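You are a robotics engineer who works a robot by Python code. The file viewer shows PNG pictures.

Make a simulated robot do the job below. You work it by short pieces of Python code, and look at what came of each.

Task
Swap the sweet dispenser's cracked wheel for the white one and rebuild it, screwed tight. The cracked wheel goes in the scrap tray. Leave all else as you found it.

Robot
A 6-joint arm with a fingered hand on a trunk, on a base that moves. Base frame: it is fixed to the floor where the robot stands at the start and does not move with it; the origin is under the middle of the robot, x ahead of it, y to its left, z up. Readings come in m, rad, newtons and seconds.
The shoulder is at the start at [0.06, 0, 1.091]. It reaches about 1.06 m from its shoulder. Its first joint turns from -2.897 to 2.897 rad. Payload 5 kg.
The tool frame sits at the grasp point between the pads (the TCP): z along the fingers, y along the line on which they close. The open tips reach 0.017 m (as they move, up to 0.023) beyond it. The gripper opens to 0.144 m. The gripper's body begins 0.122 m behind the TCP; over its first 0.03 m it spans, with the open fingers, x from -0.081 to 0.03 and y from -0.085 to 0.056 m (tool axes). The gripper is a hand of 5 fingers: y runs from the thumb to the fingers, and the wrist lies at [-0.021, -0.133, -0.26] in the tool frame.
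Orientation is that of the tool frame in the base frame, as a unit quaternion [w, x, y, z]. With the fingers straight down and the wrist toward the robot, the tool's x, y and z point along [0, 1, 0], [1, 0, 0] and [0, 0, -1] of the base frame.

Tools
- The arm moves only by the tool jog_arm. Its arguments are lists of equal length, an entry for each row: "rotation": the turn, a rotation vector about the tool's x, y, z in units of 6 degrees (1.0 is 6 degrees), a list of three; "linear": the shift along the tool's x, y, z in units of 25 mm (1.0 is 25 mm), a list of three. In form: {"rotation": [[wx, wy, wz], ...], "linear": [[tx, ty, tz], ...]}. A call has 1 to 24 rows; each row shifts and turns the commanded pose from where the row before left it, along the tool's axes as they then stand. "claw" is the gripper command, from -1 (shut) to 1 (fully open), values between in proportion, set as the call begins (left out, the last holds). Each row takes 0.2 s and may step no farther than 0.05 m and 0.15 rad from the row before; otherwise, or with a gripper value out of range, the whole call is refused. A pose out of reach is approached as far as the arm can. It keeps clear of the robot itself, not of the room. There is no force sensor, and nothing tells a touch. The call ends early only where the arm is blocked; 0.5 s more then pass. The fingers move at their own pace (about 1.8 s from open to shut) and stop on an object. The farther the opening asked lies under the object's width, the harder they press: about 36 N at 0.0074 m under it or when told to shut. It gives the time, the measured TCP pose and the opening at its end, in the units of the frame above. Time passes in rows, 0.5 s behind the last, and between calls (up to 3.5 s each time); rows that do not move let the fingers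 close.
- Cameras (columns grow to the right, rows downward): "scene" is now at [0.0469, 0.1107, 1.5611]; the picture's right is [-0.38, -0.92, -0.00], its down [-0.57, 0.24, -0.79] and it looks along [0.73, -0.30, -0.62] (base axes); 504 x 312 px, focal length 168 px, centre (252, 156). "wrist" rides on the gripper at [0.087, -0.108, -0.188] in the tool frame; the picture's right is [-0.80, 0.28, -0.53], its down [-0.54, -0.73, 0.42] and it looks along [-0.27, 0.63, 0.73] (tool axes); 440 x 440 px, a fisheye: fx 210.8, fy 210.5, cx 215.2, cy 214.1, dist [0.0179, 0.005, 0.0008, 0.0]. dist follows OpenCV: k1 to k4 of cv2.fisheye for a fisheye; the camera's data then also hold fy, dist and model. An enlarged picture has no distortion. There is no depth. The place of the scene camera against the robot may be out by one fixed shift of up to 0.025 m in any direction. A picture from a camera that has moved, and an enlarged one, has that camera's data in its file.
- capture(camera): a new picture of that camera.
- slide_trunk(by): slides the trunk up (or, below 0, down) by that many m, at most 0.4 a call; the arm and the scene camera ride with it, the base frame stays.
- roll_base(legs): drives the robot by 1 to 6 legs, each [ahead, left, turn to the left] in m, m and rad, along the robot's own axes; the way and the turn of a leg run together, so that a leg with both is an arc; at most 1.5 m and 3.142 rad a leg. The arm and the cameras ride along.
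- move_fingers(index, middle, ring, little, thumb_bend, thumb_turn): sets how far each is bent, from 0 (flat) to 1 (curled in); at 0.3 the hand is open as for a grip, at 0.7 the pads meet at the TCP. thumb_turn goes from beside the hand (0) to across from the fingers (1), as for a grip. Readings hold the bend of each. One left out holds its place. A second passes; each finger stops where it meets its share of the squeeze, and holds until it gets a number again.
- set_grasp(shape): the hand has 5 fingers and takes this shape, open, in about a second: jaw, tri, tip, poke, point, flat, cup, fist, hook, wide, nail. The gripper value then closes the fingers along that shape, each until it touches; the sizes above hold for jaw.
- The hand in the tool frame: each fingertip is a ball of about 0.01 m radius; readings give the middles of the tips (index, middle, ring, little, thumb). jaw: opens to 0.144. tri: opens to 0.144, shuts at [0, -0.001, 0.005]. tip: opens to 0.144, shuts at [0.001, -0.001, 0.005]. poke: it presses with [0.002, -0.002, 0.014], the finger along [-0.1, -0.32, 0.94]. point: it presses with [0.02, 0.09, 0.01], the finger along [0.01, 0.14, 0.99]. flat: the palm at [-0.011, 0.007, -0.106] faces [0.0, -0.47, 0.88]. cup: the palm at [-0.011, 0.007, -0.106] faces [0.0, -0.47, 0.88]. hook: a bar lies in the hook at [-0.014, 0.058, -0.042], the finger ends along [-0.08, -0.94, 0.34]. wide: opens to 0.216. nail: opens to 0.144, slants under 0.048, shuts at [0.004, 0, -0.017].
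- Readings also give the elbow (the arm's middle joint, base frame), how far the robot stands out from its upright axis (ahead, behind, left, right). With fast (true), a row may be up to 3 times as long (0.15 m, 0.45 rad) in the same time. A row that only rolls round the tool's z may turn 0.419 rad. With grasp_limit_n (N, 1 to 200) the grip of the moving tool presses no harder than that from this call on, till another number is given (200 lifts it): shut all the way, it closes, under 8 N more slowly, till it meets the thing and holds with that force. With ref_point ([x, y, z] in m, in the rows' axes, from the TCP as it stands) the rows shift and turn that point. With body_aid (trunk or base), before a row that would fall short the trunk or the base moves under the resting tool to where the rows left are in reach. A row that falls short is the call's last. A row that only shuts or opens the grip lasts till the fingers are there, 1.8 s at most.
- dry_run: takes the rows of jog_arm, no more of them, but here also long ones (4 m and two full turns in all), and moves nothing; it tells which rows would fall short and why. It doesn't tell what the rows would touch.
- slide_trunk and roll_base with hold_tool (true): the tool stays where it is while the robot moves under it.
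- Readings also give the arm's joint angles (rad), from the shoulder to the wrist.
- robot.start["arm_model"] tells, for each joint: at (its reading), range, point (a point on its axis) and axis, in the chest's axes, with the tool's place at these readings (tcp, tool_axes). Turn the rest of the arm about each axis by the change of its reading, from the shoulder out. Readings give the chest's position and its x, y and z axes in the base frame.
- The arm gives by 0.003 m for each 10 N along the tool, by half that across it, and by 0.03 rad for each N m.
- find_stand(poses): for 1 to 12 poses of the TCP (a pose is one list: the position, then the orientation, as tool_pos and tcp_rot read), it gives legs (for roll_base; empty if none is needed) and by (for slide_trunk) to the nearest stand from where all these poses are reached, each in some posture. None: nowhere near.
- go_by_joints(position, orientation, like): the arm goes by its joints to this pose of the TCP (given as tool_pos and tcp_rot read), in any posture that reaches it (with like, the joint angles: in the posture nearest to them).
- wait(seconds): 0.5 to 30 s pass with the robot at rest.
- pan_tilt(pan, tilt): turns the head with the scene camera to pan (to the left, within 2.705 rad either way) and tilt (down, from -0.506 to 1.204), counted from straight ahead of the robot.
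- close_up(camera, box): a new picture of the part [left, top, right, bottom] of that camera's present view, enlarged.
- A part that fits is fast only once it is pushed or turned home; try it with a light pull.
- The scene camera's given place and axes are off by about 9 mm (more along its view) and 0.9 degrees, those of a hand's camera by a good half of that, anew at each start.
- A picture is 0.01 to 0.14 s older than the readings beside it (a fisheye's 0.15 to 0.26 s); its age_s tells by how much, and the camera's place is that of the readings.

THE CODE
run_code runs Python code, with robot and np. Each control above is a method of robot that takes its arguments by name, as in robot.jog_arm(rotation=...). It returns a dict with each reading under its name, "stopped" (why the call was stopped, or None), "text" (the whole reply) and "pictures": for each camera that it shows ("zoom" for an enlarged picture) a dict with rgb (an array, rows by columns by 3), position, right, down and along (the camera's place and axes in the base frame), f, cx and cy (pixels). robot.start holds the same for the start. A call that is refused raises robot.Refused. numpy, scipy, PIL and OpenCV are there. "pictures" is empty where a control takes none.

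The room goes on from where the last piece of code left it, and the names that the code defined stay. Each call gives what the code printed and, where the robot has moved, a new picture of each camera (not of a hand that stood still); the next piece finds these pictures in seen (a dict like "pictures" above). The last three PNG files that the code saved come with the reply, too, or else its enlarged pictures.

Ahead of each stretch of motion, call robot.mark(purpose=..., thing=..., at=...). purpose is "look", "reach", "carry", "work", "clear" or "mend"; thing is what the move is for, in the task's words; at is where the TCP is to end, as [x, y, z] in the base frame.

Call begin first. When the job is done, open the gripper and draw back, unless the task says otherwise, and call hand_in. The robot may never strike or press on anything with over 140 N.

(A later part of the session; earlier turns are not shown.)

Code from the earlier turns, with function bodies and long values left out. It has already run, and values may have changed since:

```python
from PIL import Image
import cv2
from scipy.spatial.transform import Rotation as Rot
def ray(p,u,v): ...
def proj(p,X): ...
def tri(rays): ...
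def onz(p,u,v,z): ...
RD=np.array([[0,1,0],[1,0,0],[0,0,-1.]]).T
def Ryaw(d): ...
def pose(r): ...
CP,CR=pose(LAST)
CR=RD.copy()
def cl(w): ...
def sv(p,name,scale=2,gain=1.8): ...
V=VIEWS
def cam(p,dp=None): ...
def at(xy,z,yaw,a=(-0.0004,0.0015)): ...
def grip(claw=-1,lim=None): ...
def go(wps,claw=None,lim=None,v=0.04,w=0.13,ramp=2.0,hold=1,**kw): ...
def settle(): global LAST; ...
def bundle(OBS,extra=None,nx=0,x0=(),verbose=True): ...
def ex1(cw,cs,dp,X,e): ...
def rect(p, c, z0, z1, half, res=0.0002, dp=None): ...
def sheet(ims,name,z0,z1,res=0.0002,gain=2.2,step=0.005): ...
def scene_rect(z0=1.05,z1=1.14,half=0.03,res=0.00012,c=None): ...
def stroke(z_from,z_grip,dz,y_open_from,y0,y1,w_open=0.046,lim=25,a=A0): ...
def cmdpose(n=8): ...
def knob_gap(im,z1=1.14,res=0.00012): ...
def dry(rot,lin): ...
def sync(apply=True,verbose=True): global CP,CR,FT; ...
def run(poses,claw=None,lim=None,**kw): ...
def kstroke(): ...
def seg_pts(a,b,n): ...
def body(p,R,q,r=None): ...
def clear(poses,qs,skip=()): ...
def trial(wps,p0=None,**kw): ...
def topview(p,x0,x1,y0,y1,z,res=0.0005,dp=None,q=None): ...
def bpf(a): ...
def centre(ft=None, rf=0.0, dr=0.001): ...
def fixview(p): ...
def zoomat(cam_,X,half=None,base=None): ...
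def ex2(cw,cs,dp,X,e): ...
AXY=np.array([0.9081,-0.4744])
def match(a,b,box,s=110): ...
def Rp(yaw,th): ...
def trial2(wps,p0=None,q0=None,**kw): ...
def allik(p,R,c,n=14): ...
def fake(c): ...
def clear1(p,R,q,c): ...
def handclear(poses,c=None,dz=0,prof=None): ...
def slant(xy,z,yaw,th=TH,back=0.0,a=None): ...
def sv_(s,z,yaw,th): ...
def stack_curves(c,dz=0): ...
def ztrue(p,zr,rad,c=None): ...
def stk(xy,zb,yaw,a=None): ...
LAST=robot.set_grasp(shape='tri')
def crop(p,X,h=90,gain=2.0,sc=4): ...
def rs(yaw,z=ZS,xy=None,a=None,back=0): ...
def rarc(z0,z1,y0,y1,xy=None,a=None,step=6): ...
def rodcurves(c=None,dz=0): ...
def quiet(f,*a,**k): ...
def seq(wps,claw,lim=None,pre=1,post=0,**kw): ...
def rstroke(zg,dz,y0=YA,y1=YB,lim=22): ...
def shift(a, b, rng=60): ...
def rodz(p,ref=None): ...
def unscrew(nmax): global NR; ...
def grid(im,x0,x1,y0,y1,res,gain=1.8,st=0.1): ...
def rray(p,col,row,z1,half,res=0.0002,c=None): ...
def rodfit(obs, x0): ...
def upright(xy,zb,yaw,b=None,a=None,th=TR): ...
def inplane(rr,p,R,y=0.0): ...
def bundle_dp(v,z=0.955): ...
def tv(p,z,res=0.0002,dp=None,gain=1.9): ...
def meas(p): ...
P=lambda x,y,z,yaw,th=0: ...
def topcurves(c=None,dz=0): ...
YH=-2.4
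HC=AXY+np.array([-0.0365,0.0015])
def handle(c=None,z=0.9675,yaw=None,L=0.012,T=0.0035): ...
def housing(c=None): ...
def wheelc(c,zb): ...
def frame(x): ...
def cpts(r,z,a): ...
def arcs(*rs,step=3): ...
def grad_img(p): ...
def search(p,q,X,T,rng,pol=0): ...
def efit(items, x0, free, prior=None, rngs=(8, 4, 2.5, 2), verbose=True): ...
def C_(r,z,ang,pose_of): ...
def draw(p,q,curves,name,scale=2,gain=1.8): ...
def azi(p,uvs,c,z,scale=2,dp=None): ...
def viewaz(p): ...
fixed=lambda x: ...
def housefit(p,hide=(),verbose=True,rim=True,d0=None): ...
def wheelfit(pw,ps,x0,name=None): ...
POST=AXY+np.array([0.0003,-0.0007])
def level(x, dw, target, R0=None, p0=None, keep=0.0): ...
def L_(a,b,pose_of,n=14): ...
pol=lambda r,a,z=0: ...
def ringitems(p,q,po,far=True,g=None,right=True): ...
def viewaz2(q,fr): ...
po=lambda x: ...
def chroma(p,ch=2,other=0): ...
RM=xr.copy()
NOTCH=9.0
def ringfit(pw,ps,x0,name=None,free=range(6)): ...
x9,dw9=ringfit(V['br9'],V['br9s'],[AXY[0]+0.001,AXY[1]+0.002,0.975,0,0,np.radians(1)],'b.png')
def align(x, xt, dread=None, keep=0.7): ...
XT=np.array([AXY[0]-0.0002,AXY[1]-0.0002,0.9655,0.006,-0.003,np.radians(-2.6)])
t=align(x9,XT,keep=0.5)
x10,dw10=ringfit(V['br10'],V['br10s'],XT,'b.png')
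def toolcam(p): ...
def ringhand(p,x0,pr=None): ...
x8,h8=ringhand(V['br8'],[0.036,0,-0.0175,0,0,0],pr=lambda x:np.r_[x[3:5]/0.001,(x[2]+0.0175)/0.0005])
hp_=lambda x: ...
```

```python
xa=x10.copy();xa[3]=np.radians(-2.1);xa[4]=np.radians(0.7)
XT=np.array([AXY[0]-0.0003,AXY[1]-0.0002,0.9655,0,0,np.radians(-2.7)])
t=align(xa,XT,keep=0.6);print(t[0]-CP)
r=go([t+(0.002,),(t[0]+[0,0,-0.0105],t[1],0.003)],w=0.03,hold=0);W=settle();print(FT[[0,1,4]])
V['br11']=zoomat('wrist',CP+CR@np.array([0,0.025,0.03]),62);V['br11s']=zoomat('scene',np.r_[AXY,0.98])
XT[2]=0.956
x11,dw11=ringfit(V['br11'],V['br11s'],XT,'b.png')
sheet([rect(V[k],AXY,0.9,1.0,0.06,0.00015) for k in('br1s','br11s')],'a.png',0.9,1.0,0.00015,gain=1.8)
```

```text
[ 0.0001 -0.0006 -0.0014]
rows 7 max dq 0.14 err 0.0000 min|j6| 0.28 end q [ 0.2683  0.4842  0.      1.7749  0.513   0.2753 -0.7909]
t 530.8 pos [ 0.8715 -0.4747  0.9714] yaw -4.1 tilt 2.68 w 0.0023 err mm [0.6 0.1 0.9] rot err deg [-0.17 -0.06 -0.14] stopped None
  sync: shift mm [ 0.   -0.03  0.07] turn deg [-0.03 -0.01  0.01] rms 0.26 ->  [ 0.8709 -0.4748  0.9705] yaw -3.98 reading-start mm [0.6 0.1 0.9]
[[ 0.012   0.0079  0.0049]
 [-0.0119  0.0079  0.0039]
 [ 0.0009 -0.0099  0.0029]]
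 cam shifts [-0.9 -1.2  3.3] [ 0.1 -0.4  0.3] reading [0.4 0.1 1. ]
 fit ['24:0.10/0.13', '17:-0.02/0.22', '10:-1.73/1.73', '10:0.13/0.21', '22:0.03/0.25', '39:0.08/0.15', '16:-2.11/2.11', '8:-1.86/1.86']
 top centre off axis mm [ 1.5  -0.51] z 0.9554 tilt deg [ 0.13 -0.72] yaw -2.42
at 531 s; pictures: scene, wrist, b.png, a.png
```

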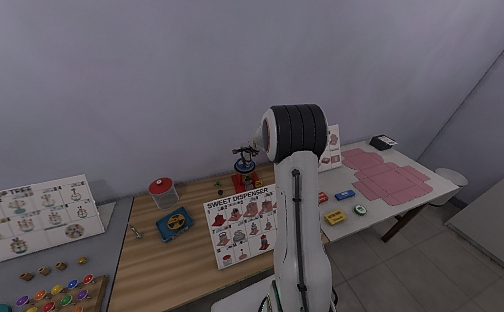

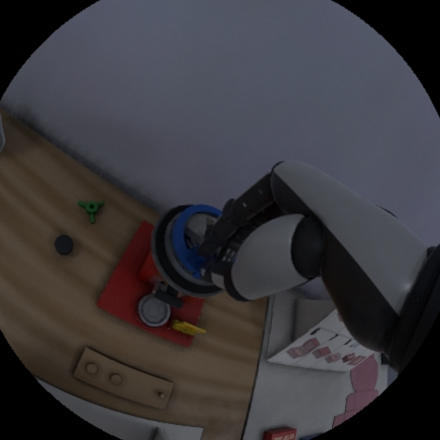

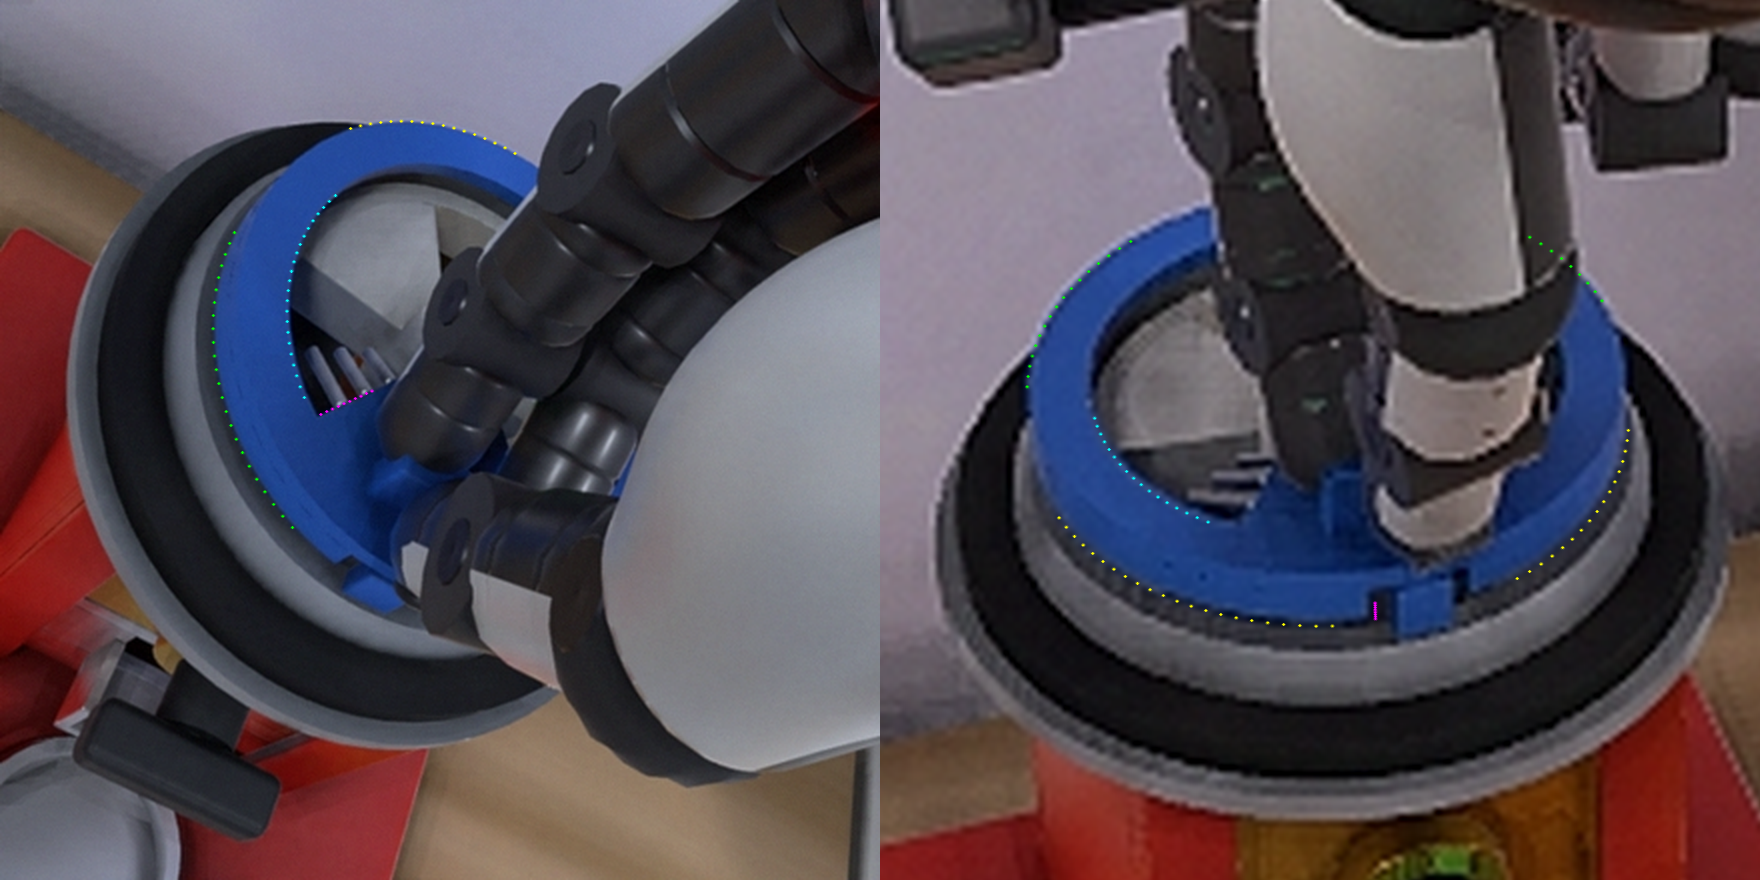

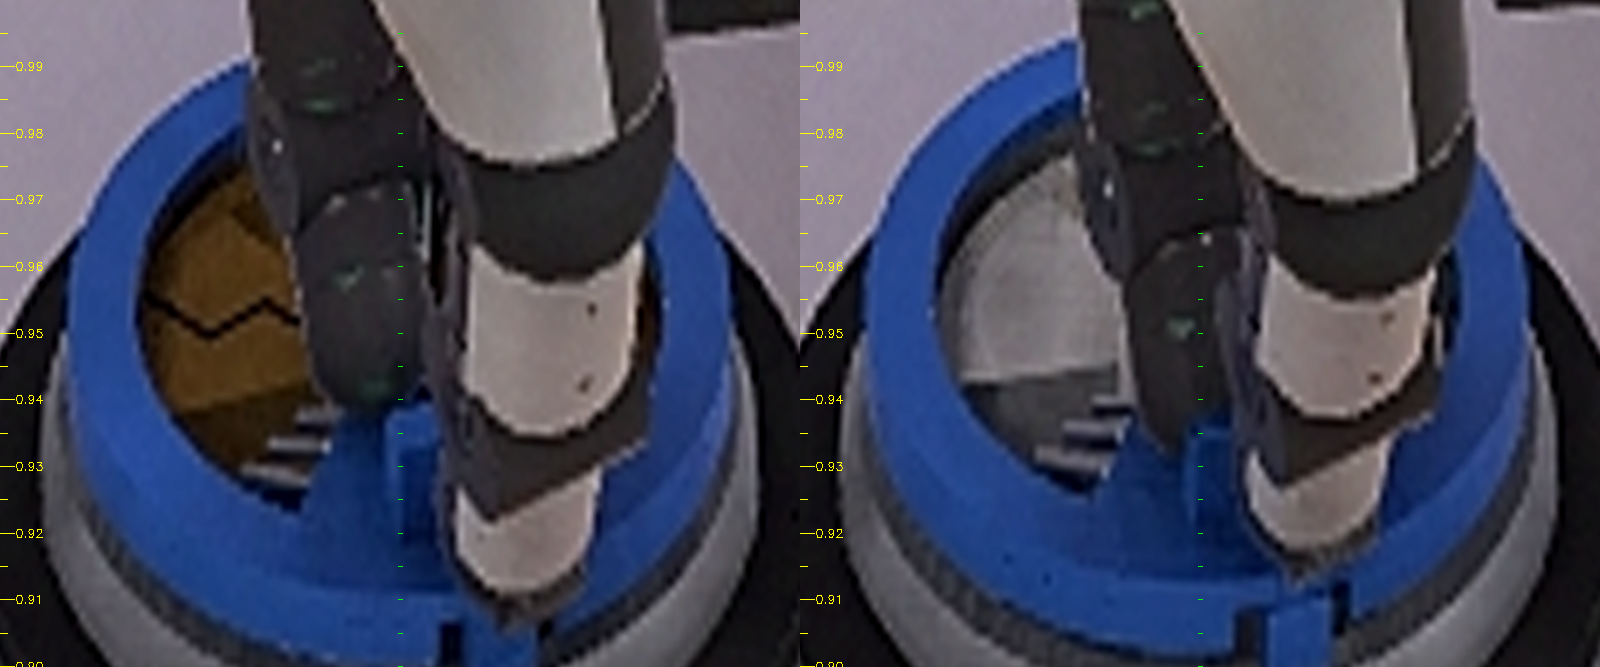

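```python
robot.mark(purpose='clear',thing='blue ring',at=[CP[0],CP[1],1.02])
r=seq([(np.r_[CP[:2],1.0],Ryaw(YH),0.012)],cl(0.014),pre=1)
W=settle()
V['br12']=zoomat('wrist',np.r_[HC+[0.015,0],0.97],55);V['br12s']=zoomat('scene',np.r_[AXY,0.98])
sheet([rect(V[k],AXY,0.88,1.0,0.06,0.00015) for k in('br0s','br12s')],'a.png',0.88,1.0,0.00015,gain=1.8)
xa,_=ringfit(V['br0'],V['br0s'],XT)
xb,_=ringfit(V['br12'],V['br12s'],XT)
sv({'rgb':np.hstack([V['br0']['rgb'],V['br12']['rgb']])},'b.png',2,1.9)
```

```text
t 533.6 w 0.0145 err mm [ 0.9  0.2 -0.8] tips [ 12.   16.9 -13.   16.9  -0.1 -18. ] None
 cam shifts [-0.1  0.1  1.1] [ 0.4 -0.4  0.4] reading [1.2 0.8 0.2]
 fit ['24:0.14/0.23', '16:0.02/0.44', '14:-0.64/0.64', '10:0.23/0.41', '24:0.06/0.16', '39:0.15/0.25', '16:-0.70/0.70', '3:-0.51/0.51']
 top centre off axis mm [-0.97 -0.11] z 0.9561 tilt deg [ 0.63 -0.42] yaw -3.01
 cam shifts [-1.7 -0.5  1. ] [ 0.1 -0.5  0.3] reading [ 0.8  0.5 -0.8]
 fit ['24:0.13/0.14', '17:-0.03/0.20', '13:-1.40/1.40', '10:-0.00/0.51', '24:0.01/0.22', '39:0.11/0.27', '16:-1.62/1.62', '-']
 top centre off axis mm [ 0.92 -0.39] z 0.9560 tilt deg [ 0.4  -0.46] yaw -3.49
at 534 s; pictures: scene, wrist, a.png, b.png
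```

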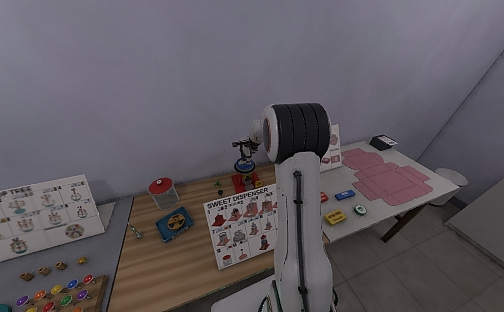

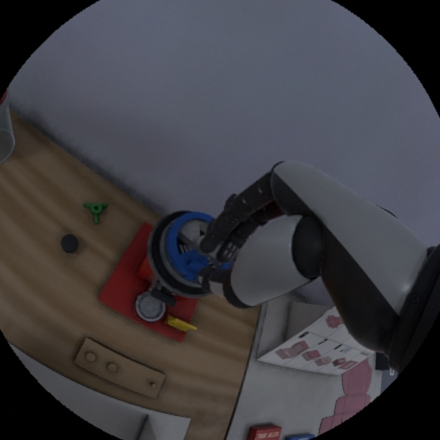

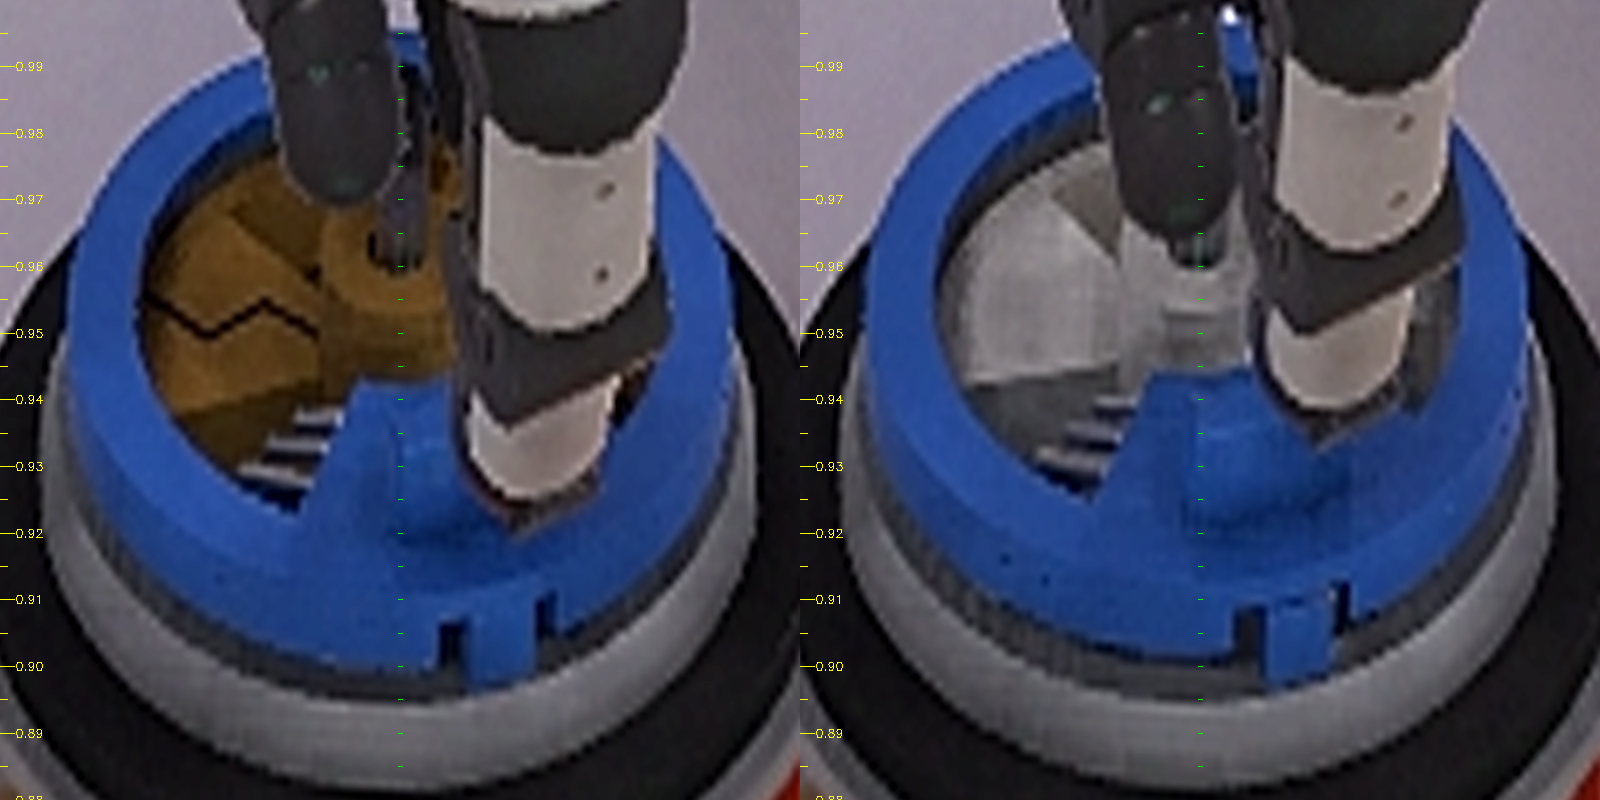

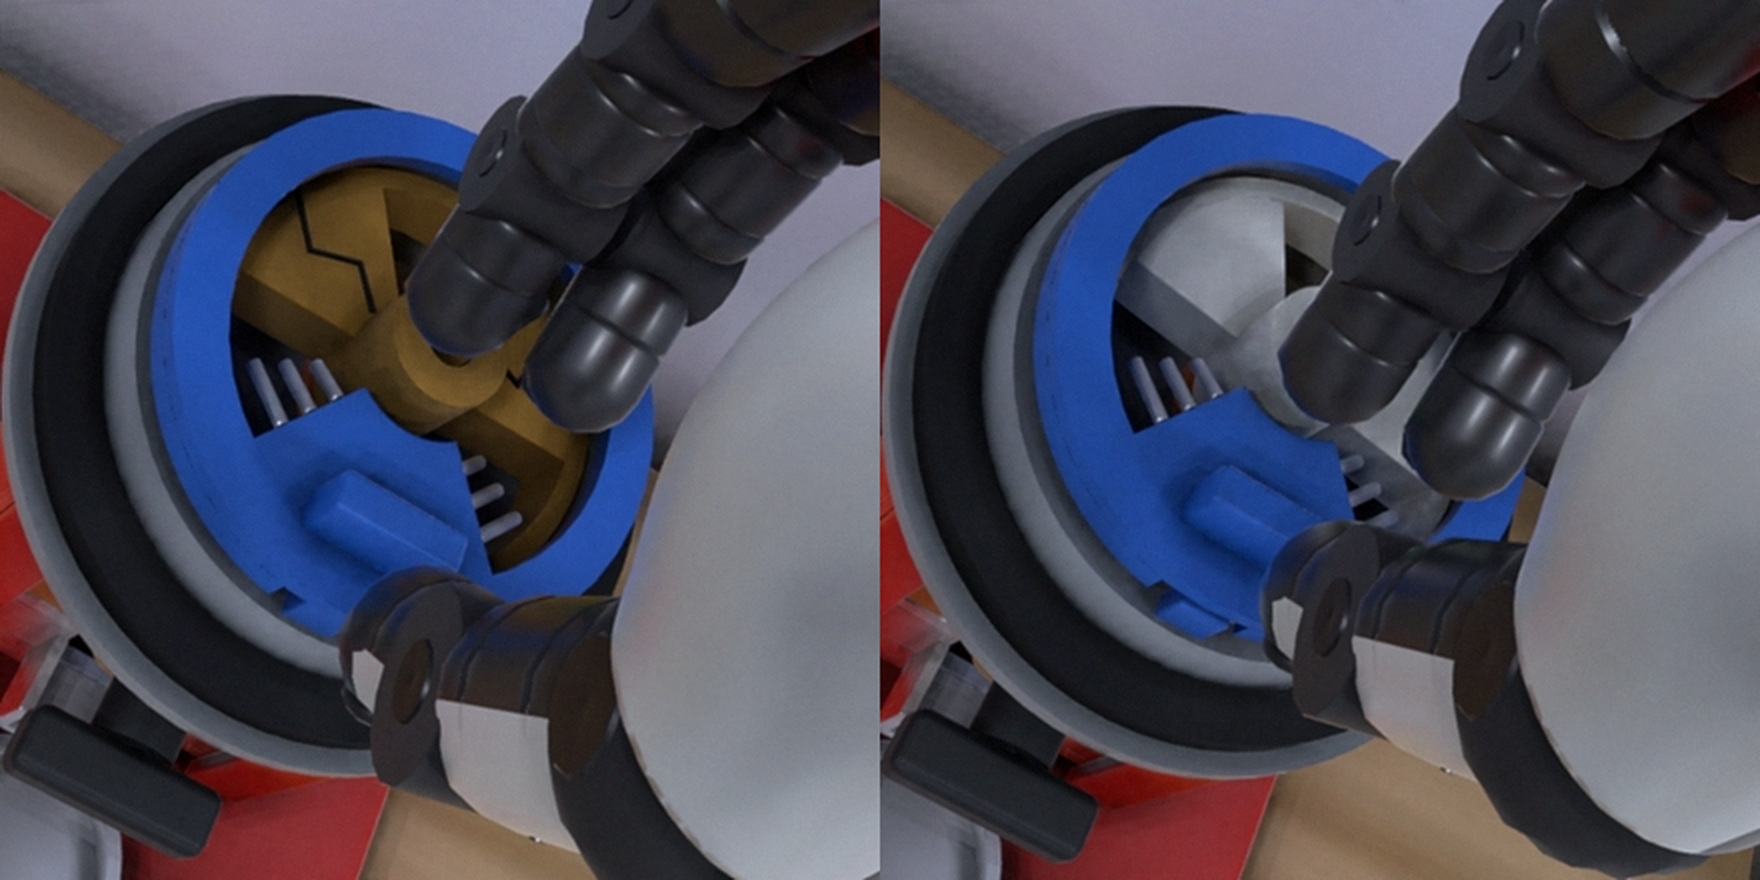

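```python
p=V['st4'];q=cam(p,meas(p));X=onz(q,463/2,433/2,0.8155);print(X,azi(p,[(252,448),(485,285)],X[:2],0.809,dp=meas(p)))
PS2=X[:2];AS=(-0.0005,0.001)
robot.mark(purpose='reach',thing='stirrer',at=[PS2[0],PS2[1],0.818])
wps=[(np.r_[CP[:2],1.025],CR,0.025),at([0.905,-0.38],1.03,-12,(0,0)),at(PS2,0.97,-24,AS),at(PS2,0.89,-28,AS),at(PS2,0.845,-28,AS)+(0.02,)]
print(trial(wps))
r=go(wps,claw=cl(0.032),hold=0);W=settle()
V['st5']=zoomat('wrist',np.r_[PS2,0.812],45);p=V['st5'];q=cam(p,meas(p));pl=lambda x:frame(np.r_[x[:3],0,0])
g=chroma(p,1,0)
it=[(g,lambda x:q,C_(0.011,0,arcs((-130,30),step=8),pl),0,1),(p,lambda x:q,C_(0.0046,0,arcs((0,350),step=15),pl),0,1)]
xs=efit(it,np.r_[PS2,0.8155],[0,1]);print(xs,(xs[:2]-PS2)*1000)
draw(p,q,[t[2](xs)[0] for t in it],'a.png',gain=2.3)
V['br13s']=zoomat('scene',np.r_[AXY,0.98]);sv(V['br13s'],'b.png',3)
```

```text
[ 0.9419 -0.2977  0.8155] [(92, np.float64(28.5)), (-25, np.float64(26.5))]
('rows 12 dq 0.33 err 0.0000 j6 0.45', {'card': 0.118, 'wall': 0.043, 'disp': 0.024, 'stack': 0.098, 'rod': 0.088, 'rodpark': 0.302, 'ring': 0.097}, array([-0.15,  0.86,  0.  ,  1.47, -1.11,  0.51,  1.33]))
rows 12 max dq 0.33 err 0.0000 min|j6| 0.45 end q [-0.1473  0.8599  0.      1.4748 -1.109   0.5143  1.3308]
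t 537.5 pos [ 0.9416 -0.2963  0.8453] yaw -27.9 tilt 0.26 w 0.0316 err mm [0.4 0.5 0.3] rot err deg [0.26 0.02 0.1 ] stopped None
  sync: shift mm [-0.12  0.07  0.09] turn deg [-0.03  0.02  0.  ] rms 0.23 ->  [ 0.9411 -0.2968  0.8451] yaw -28.00 reading-start mm [0.5 0.5 0.2]
 fit ['21:-0.27/0.51', '24:0.02/0.25']
[ 0.9424 -0.2971  0.8155] [0.5521 0.6077]
at 538 s; pictures: scene, wrist, a.png, b.png
```

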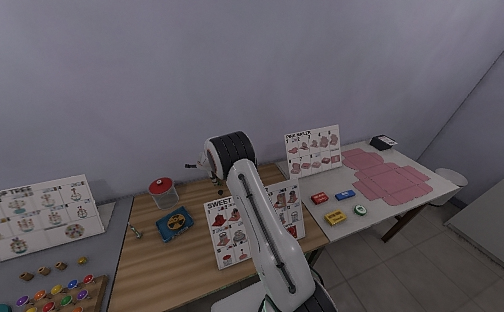

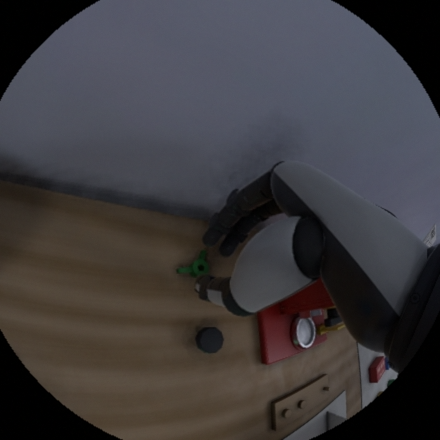

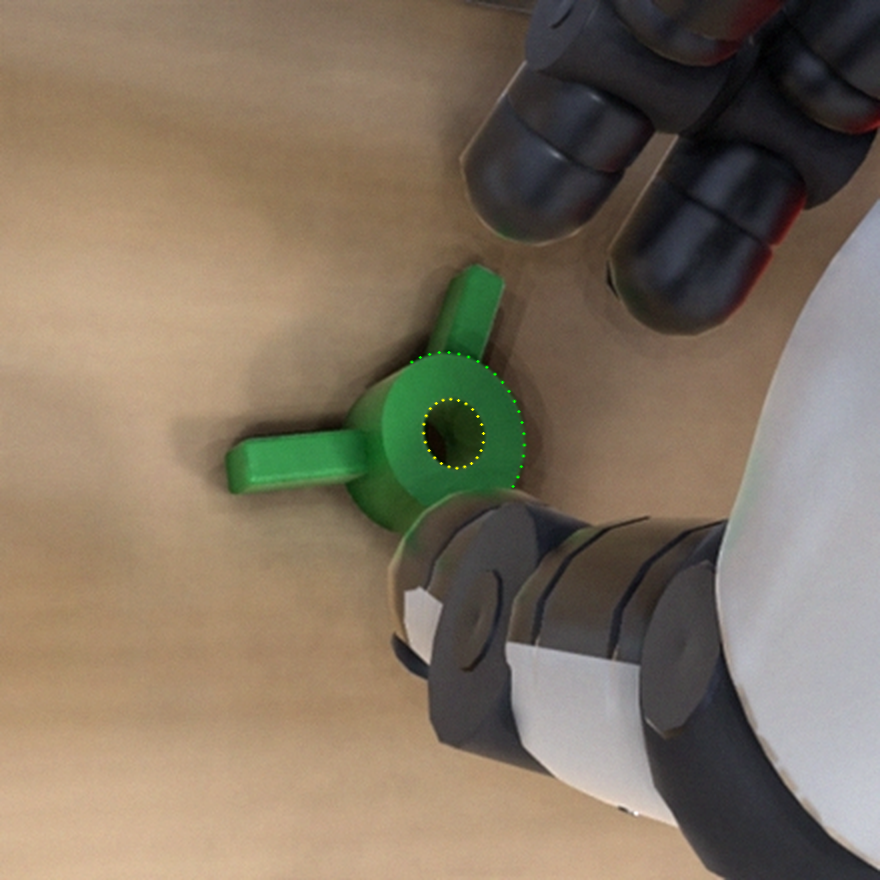

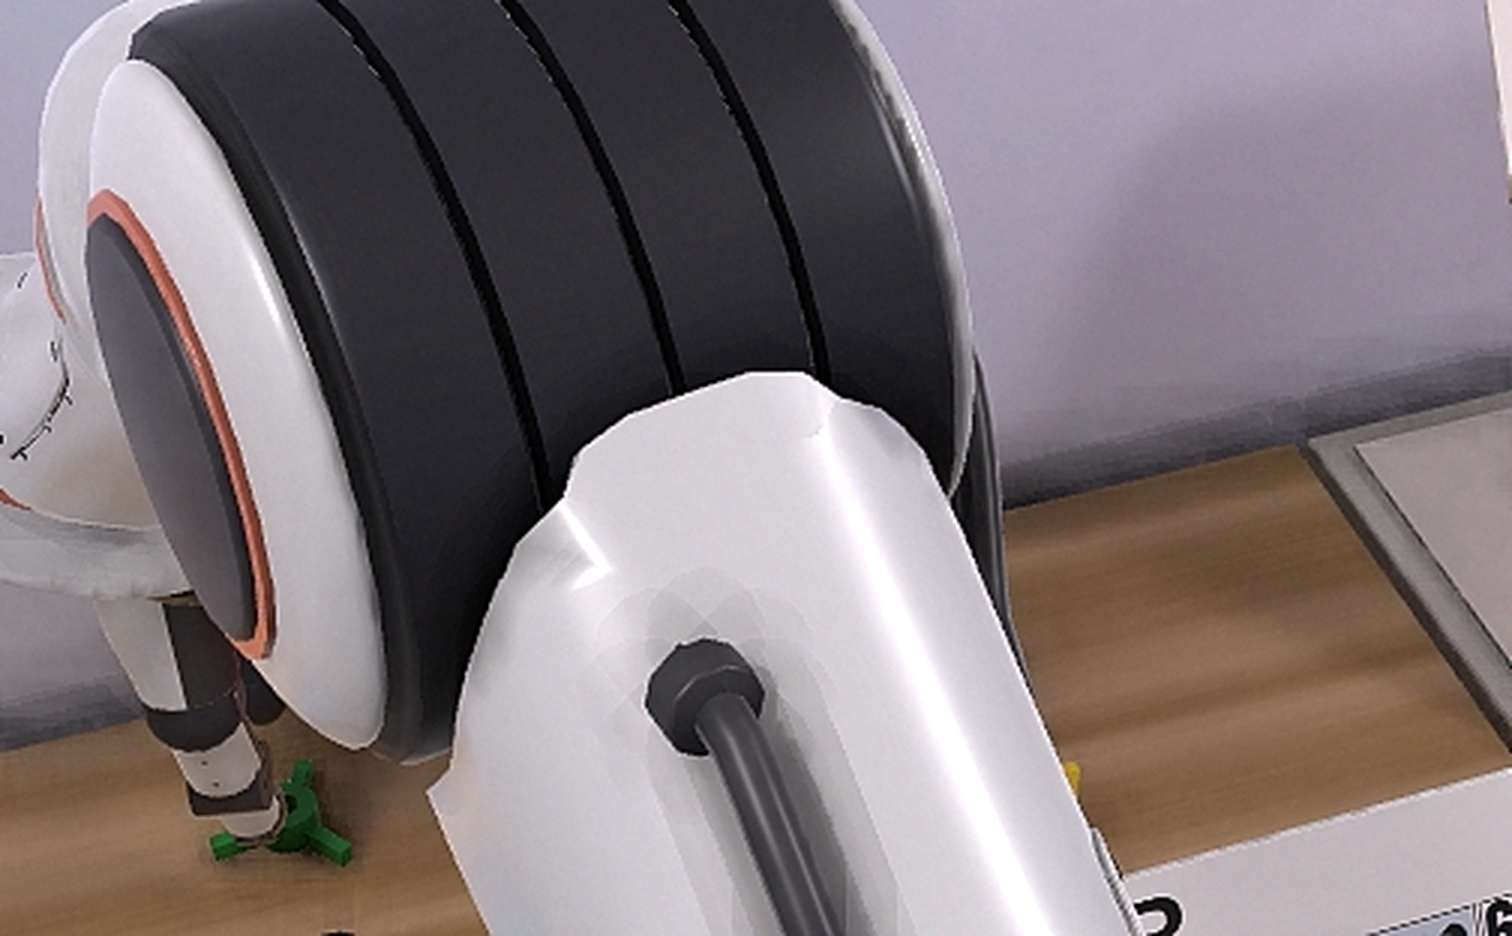

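```python
c=xs[:2]-0.5*meas(V['st5'])[:2]
r=go([at(c,0.8172,-28,AS)],v=0.01,hold=0)
r=grip(-1,8);W=settle();sync();print(FT[[0,1,4]],centre())
V['st6']=zoomat('wrist',np.r_[PS2,0.812],45)
if centre()[2]<0.02:
    robot.mark(purpose='carry',thing='stirrer',at=[AXY[0],AXY[1],0.9765])
    wps=[at(c,0.86,-28,AS)+(0.02,),at(c+[-0.005,-0.01],0.98,-18,AS),at([0.92,-0.39],1.035,10,AS),at(POST,1.03,30,AS),at(POST,1.0135,30,AS)+(0.01,)]
    print(trial(wps))
    r=go(wps,hold=0);W=settle();print(FT[[0,1,4]],centre())
    V['st7']=zoomat('wrist',np.r_[AXY,0.985],62);V['st7s']=zoomat('scene',np.r_[AXY,0.99])
    sv({'rgb':np.hstack([V['st6']['rgb'],V['st7']['rgb']])},'a.png',2,2.1)
    sheet([rect(V[k],AXY,0.93,1.05,0.05,0.00015) for k in('st2s','st7s')],'b.png',0.93,1.05,0.00015)
```

```text
rows 4 max dq 0.03 err 0.0000 min|j6| 0.49 end q [-0.146   0.9106  0.      1.4645 -1.1763  0.488   1.4188]
t 539.1 pos [ 0.94   -0.2968  0.818 ] yaw -27.8 tilt 0.23 w 0.0313 err mm [-1.5 -0.4  0.8] rot err deg [0.2  0.12 0.16] stopped None
  sync: shift mm [0.06 0.05 0.12] turn deg [ 0.03 -0.01 -0.  ] rms 0.24 ->  [ 0.9416 -0.2964  0.8173] yaw -28.00 reading-start mm [-1.6 -0.4  0.7]
t 540.4 pos [ 0.9401 -0.2969  0.818 ] yaw -27.9 tilt 0.26 w 0.013 err mm [-1.5 -0.5  0.7] rot err deg [0.23 0.03 0.11] stopped None
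  sync: shift mm [-0.03  0.05  0.01] turn deg [-0. -0. -0.] rms 0.23 ->  [ 0.9415 -0.2963  0.8173] yaw -28.01 reading-start mm [-1.4 -0.6  0.7]
  sync: shift mm [ 0.01 -0.06  0.  ] turn deg [-0.  0. -0.] rms 0.23 ->  [ 0.9415 -0.2964  0.8173] yaw -28.01 reading-start mm [-1.4 -0.5  0.8]
[[ 0.0119  0.0148  0.0061]
 [-0.0119  0.015   0.0061]
 [-0.0001 -0.0181  0.0041]] [-0.0001  0.0011  0.0182]
('rows 15 dq 0.41 err 0.0000 j6 0.46', {'card': 0.109, 'wall': 0.031, 'disp': 0.024, 'stack': 0.089, 'rod': 0.086, 'rodpark': 0.296, 'ring': 0.082}, array([ 0.35,  0.67,  0.  ,  1.35,  0.45,  0.94, -1.53]))
rows 15 max dq 0.42 err 0.0000 min|j6| 0.45 end q [ 0.3497  0.6666  0.      1.3465  0.446   0.9424 -1.5347]
t 544.8 pos [ 0.9075 -0.4759  1.0131] yaw 29.9 tilt 0.11 w 0.0118 err mm [ 0.2 -0.7 -0.4] rot err deg [ 0.1  -0.06 -0.1 ] stopped None
  sync: shift mm [ 0.02  0.06 -0.16] turn deg [ 0.02  0.02 -0.01] rms 0.24 ->  [ 0.9073 -0.4751  1.0133] yaw 29.99 reading-start mm [ 0.2 -0.8 -0.2]
[[ 0.0121  0.015   0.0051]
 [-0.0132  0.015   0.0051]
 [ 0.001  -0.017   0.0041]] [-0.0005  0.002   0.0181]
at 545 s; pictures: scene, wrist, a.png, b.png
```

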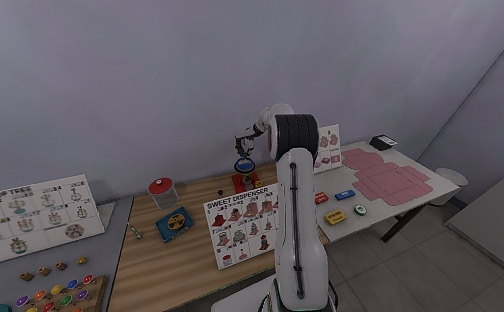

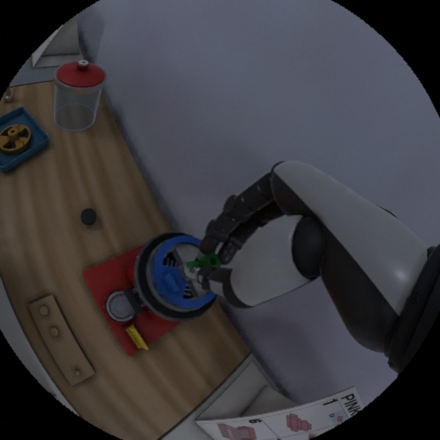

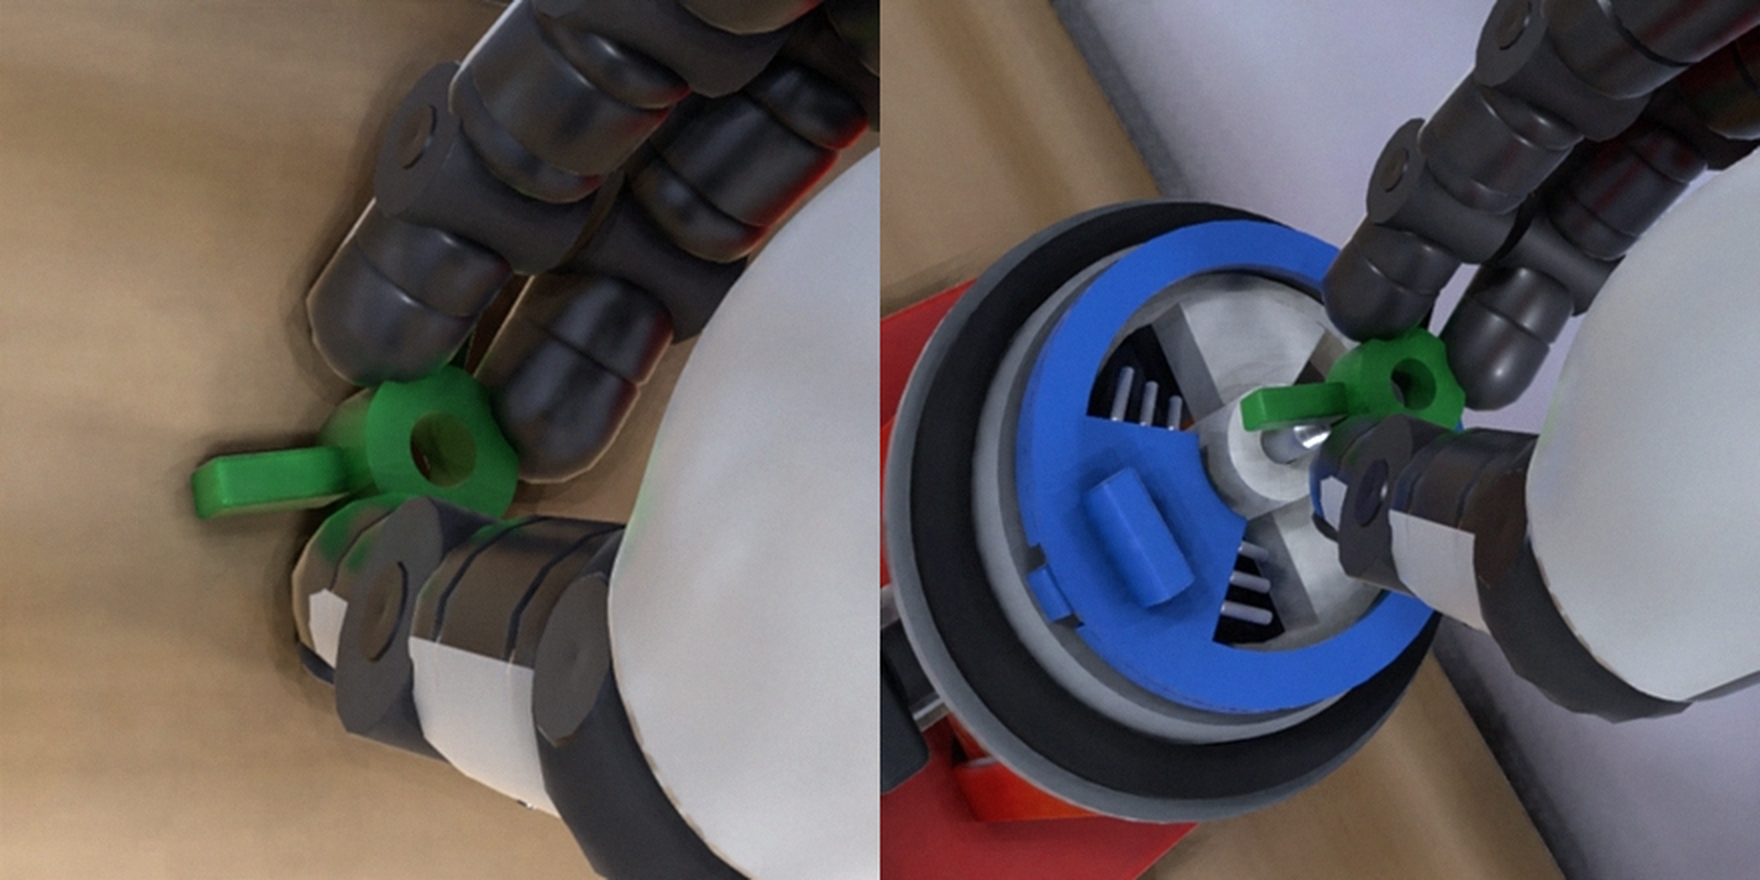

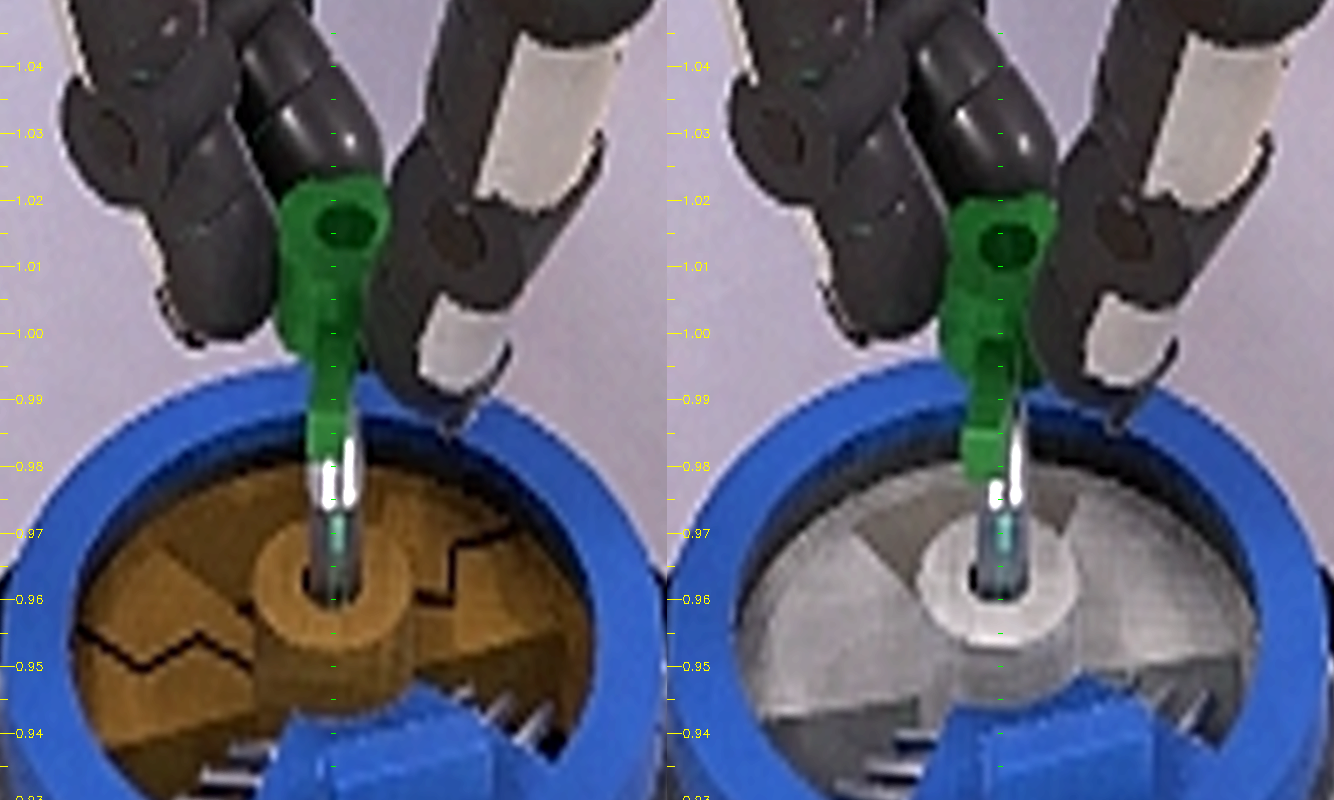

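```python
def pair(pw,ps,rim=False):
    qw,dw=housefit(pw,rim=rim,verbose=False);qs,ds=housefit(ps,rim=rim,verbose=False)
    print(' cam shifts',np.round(dw*1000,1),np.round(ds*1000,1),'reading',np.round(meas(pw)[:3]*1000,1));return qw,qs
qw,qs=pair(V['st0'],V['st0s'])
X,e=tri([ray(qw,460/2,417/2),(lambda o,d:(o,d))(*ray(qs,*proj(cam(V['st0s']),rray(V['st0s'],335,409,1.05,0.05,0.00015)[0]+0.9*rray(V['st0s'],335,409,1.05,0.05,0.00015)[1])[0]))]);print('post tip',np.round((X[:2]-AXY)*1000,2),X[2],e)
def stirfit(pw,ps,x0,name=None):
    qw,qs=pair(pw,ps)
    it=[(pw,lambda x:qw,C_(0.0046,0,arcs((0,350),step=12),pl),0,1),(ps,lambda x:qs,C_(0.0046,0,arcs((0,350),step=15),pl),0,1)]
    x=efit(it,x0,range(3),rngs=(4,3,2,2));print(' hole top',np.round((x[:2]-AXY)*1000,2),x[2])
    if name:
        a=draw(pw,qw,[it[0][2](x)[0]],None,4)[400:1100,700:1400];b=draw(ps,qs,[it[1][2](x)[0]],None,6)[500:1200,1190:1890]
        Image.fromarray(np.hstack([a,b])).save(name)
    return x
x7s=stirfit(V['st7'],V['st7s'],[AXY[0]+0.001,AXY[1]-0.001,1.0125],'a.png')
x2s=stirfit(V['st2'],V['st2s'],[AXY[0]+0.002,AXY[1]-0.002,1.0145])
def ringseat(pw,ps,name=None):
    qw,qs=pair(pw,ps);cw,cs=chroma(pw),chroma(ps);r0,r1,dep,ha=RM[6:];ha*=1000
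    it=[(cw,lambda x:qw,C_(r0,-dep,arcs((125,165),(195,225)),po),0,1),(cw,lambda x:qw,C_(r0,0,arcs((50,85)),po),0,1),(cw,lambda x:qw,C_(r0,-0.002,arcs((255,280)),po),0,1),
        (cw,lambda x:qw,C_(r1,0,arcs((105,138),(222,250)),po),0,1),(cw,lambda x:qw,L_(pol(0.022,180-ha),pol(0.038,180-ha),po,10),0,1),(cw,lambda x:qw,L_(pol(0.016,180+ha),pol(0.038,180+ha),po,10),0,1),
        (cs,lambda x:qs,C_(r0,0,arcs((5,75),(275,310)),po),0,1),(cs,lambda x:qs,C_(r0,-dep,arcs((100,165),(200,250)),po),0,1),(cs,lambda x:qs,C_(r1,0,arcs((85,135),(225,255)),po),0,1)]
    x=efit(it,[AXY[0],AXY[1],0.956,0,0,-0.045],range(6),rngs=(5,3,2,2))
    print(' ring',np.round((x[:2]-AXY)*1000,2),'z %.4f'%x[2],'tilt deg',np.round(np.degrees(x[3:5]),2),'yaw %.2f'%np.degrees(x[5]))
ringseat(V['st0'],V['st0s']);ringseat(V['st7'],V['st7s'])
sheet([rect(V[k],AXY,0.875,1.01,0.07,0.00016) for k in('st2s','st7s')],'b.png',0.875,1.01,0.00016,gain=1.8)
```

```text
cam shifts [-3.7 -1.1  3.3] [ 0.4 -0.4  0.4] reading [-1.9  0.6  0.9]
post tip [-2.19 -0.21] 0.9909616593058981 [0.0003990288925731356, 0.0003990288925733159]
 cam shifts [-1.2 -2.1  2.1] [ 0.1 -0.4  0.3] reading [ 0.2 -0.8 -0.1]
 fit ['26:-0.02/0.03', '24:-0.13/0.25']
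 hole top [ 0.05 -1.77] 1.0130656348467026
 cam shifts [-0.7 -2.7  0.4] [ 0.4 -0.4  0.4] reading [ 0.2 -0.5  0.8]
 fit ['29:-0.02/0.03', '24:-0.30/0.30']
 hole top [-0.32 -2.66] 1.0162473358106592
 cam shifts [-3.7 -1.1  3.3] [ 0.4 -0.4  0.4] reading [-1.9  0.6  0.9]
 fit ['25:0.00/0.25', '12:0.32/0.44', '4:2.24/2.24', '16:-1.01/1.01', '6:0.60/0.83', '10:-1.46/1.46', '32:-0.10/0.27', '39:0.28/0.28', '27:-1.00/1.00']
 ring [0.35 0.11] z 0.9562 tilt deg [ 0.28 -0.41] yaw -0.76
 cam shifts [-1.2 -2.1  2.1] [ 0.1 -0.4  0.3] reading [ 0.2 -0.8 -0.1]
 fit ['25:0.22/0.23', '12:0.46/0.63', '4:2.21/2.21', '17:-1.04/1.04', '8:1.28/1.28', '9:-1.90/1.90', '36:-0.01/0.04', '39:0.21/0.21', '25:-1.03/1.03']
 ring [1.11 0.07] z 0.9563 tilt deg [ 0.05 -0.43] yaw -1.99
at 545 s; pictures: a.png, b.png
```

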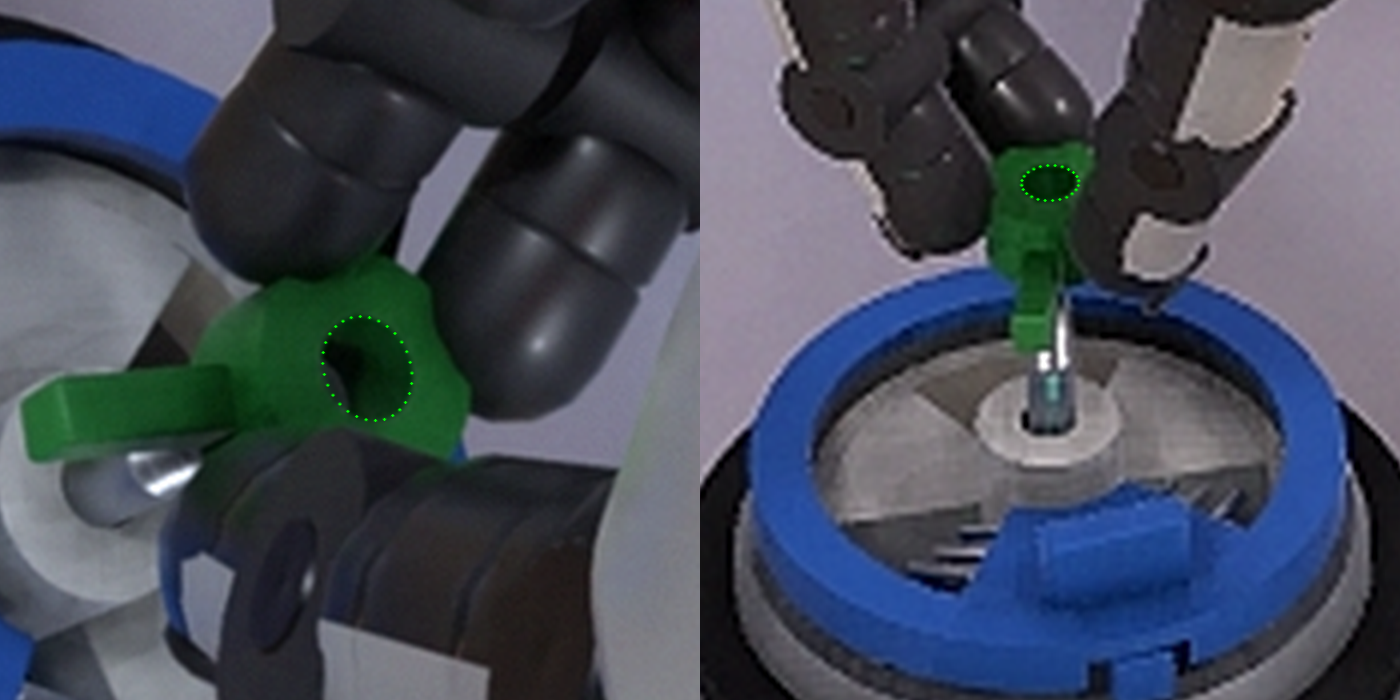

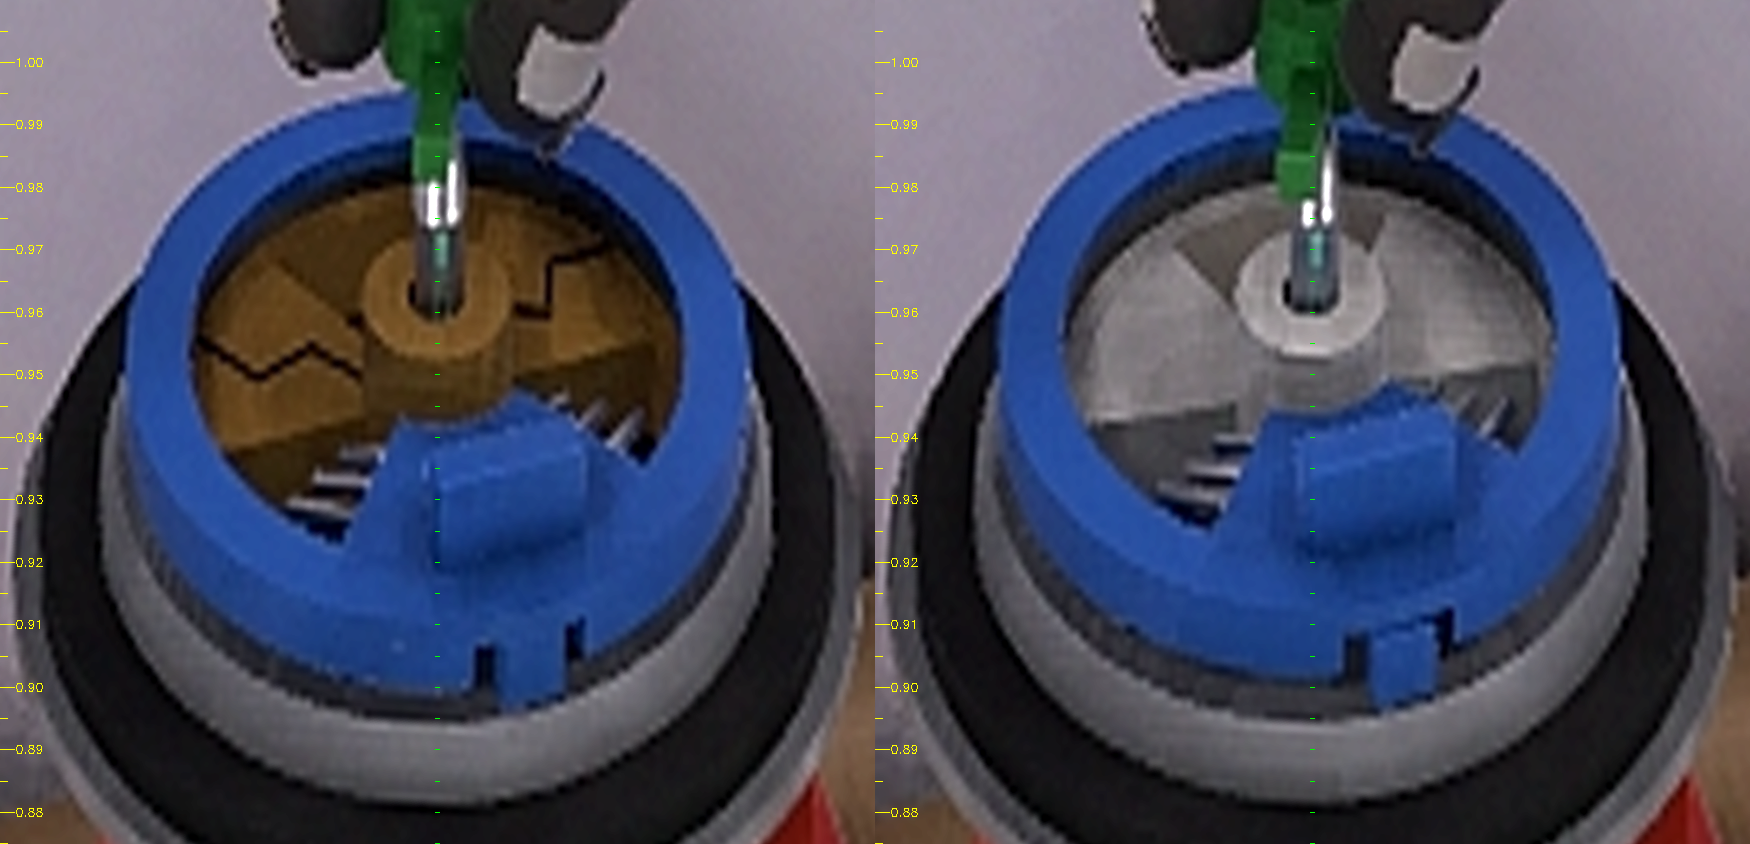

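```python
def handview(p,X0,half=0.04,res=0.0001):
    # the picture on a plane fixed to the hand, square to the line of sight
    q=toolcam(p);d=np.array(X0)-q['position'];d/=np.linalg.norm(d);e1=np.cross(d,[0,0,1]);e1/=np.linalg.norm(e1);e2=np.cross(d,e1)
    a,b=np.meshgrid(np.arange(-half,half,res),np.arange(-half,half,res));X=np.array(X0)+a.ravel()[:,None]*e1+b.ravel()[:,None]*e2
    uv=proj(q,X).astype(np.float32)-.5
    return cv2.remap(np.asarray(p['rgb']),uv[:,0].reshape(a.shape),uv[:,1].reshape(a.shape),cv2.INTER_CUBIC)
ims=[np.clip(handview(V[k],[0,0,-0.008],0.03)*2.4,0,255).astype(np.uint8) for k in('st6','st7','st1')]
for im in ims:
    for v in range(0,600,50): cv2.line(im,(0,v),(600,v),(255,255,0),1) if v%100==0 else None;cv2.line(im,(v,0),(v,600),(255,255,0),1) if v%100==0 else None
Image.fromarray(np.hstack(ims)).save('a.png')
```

```text
at 545 s; pictures: a.png
```

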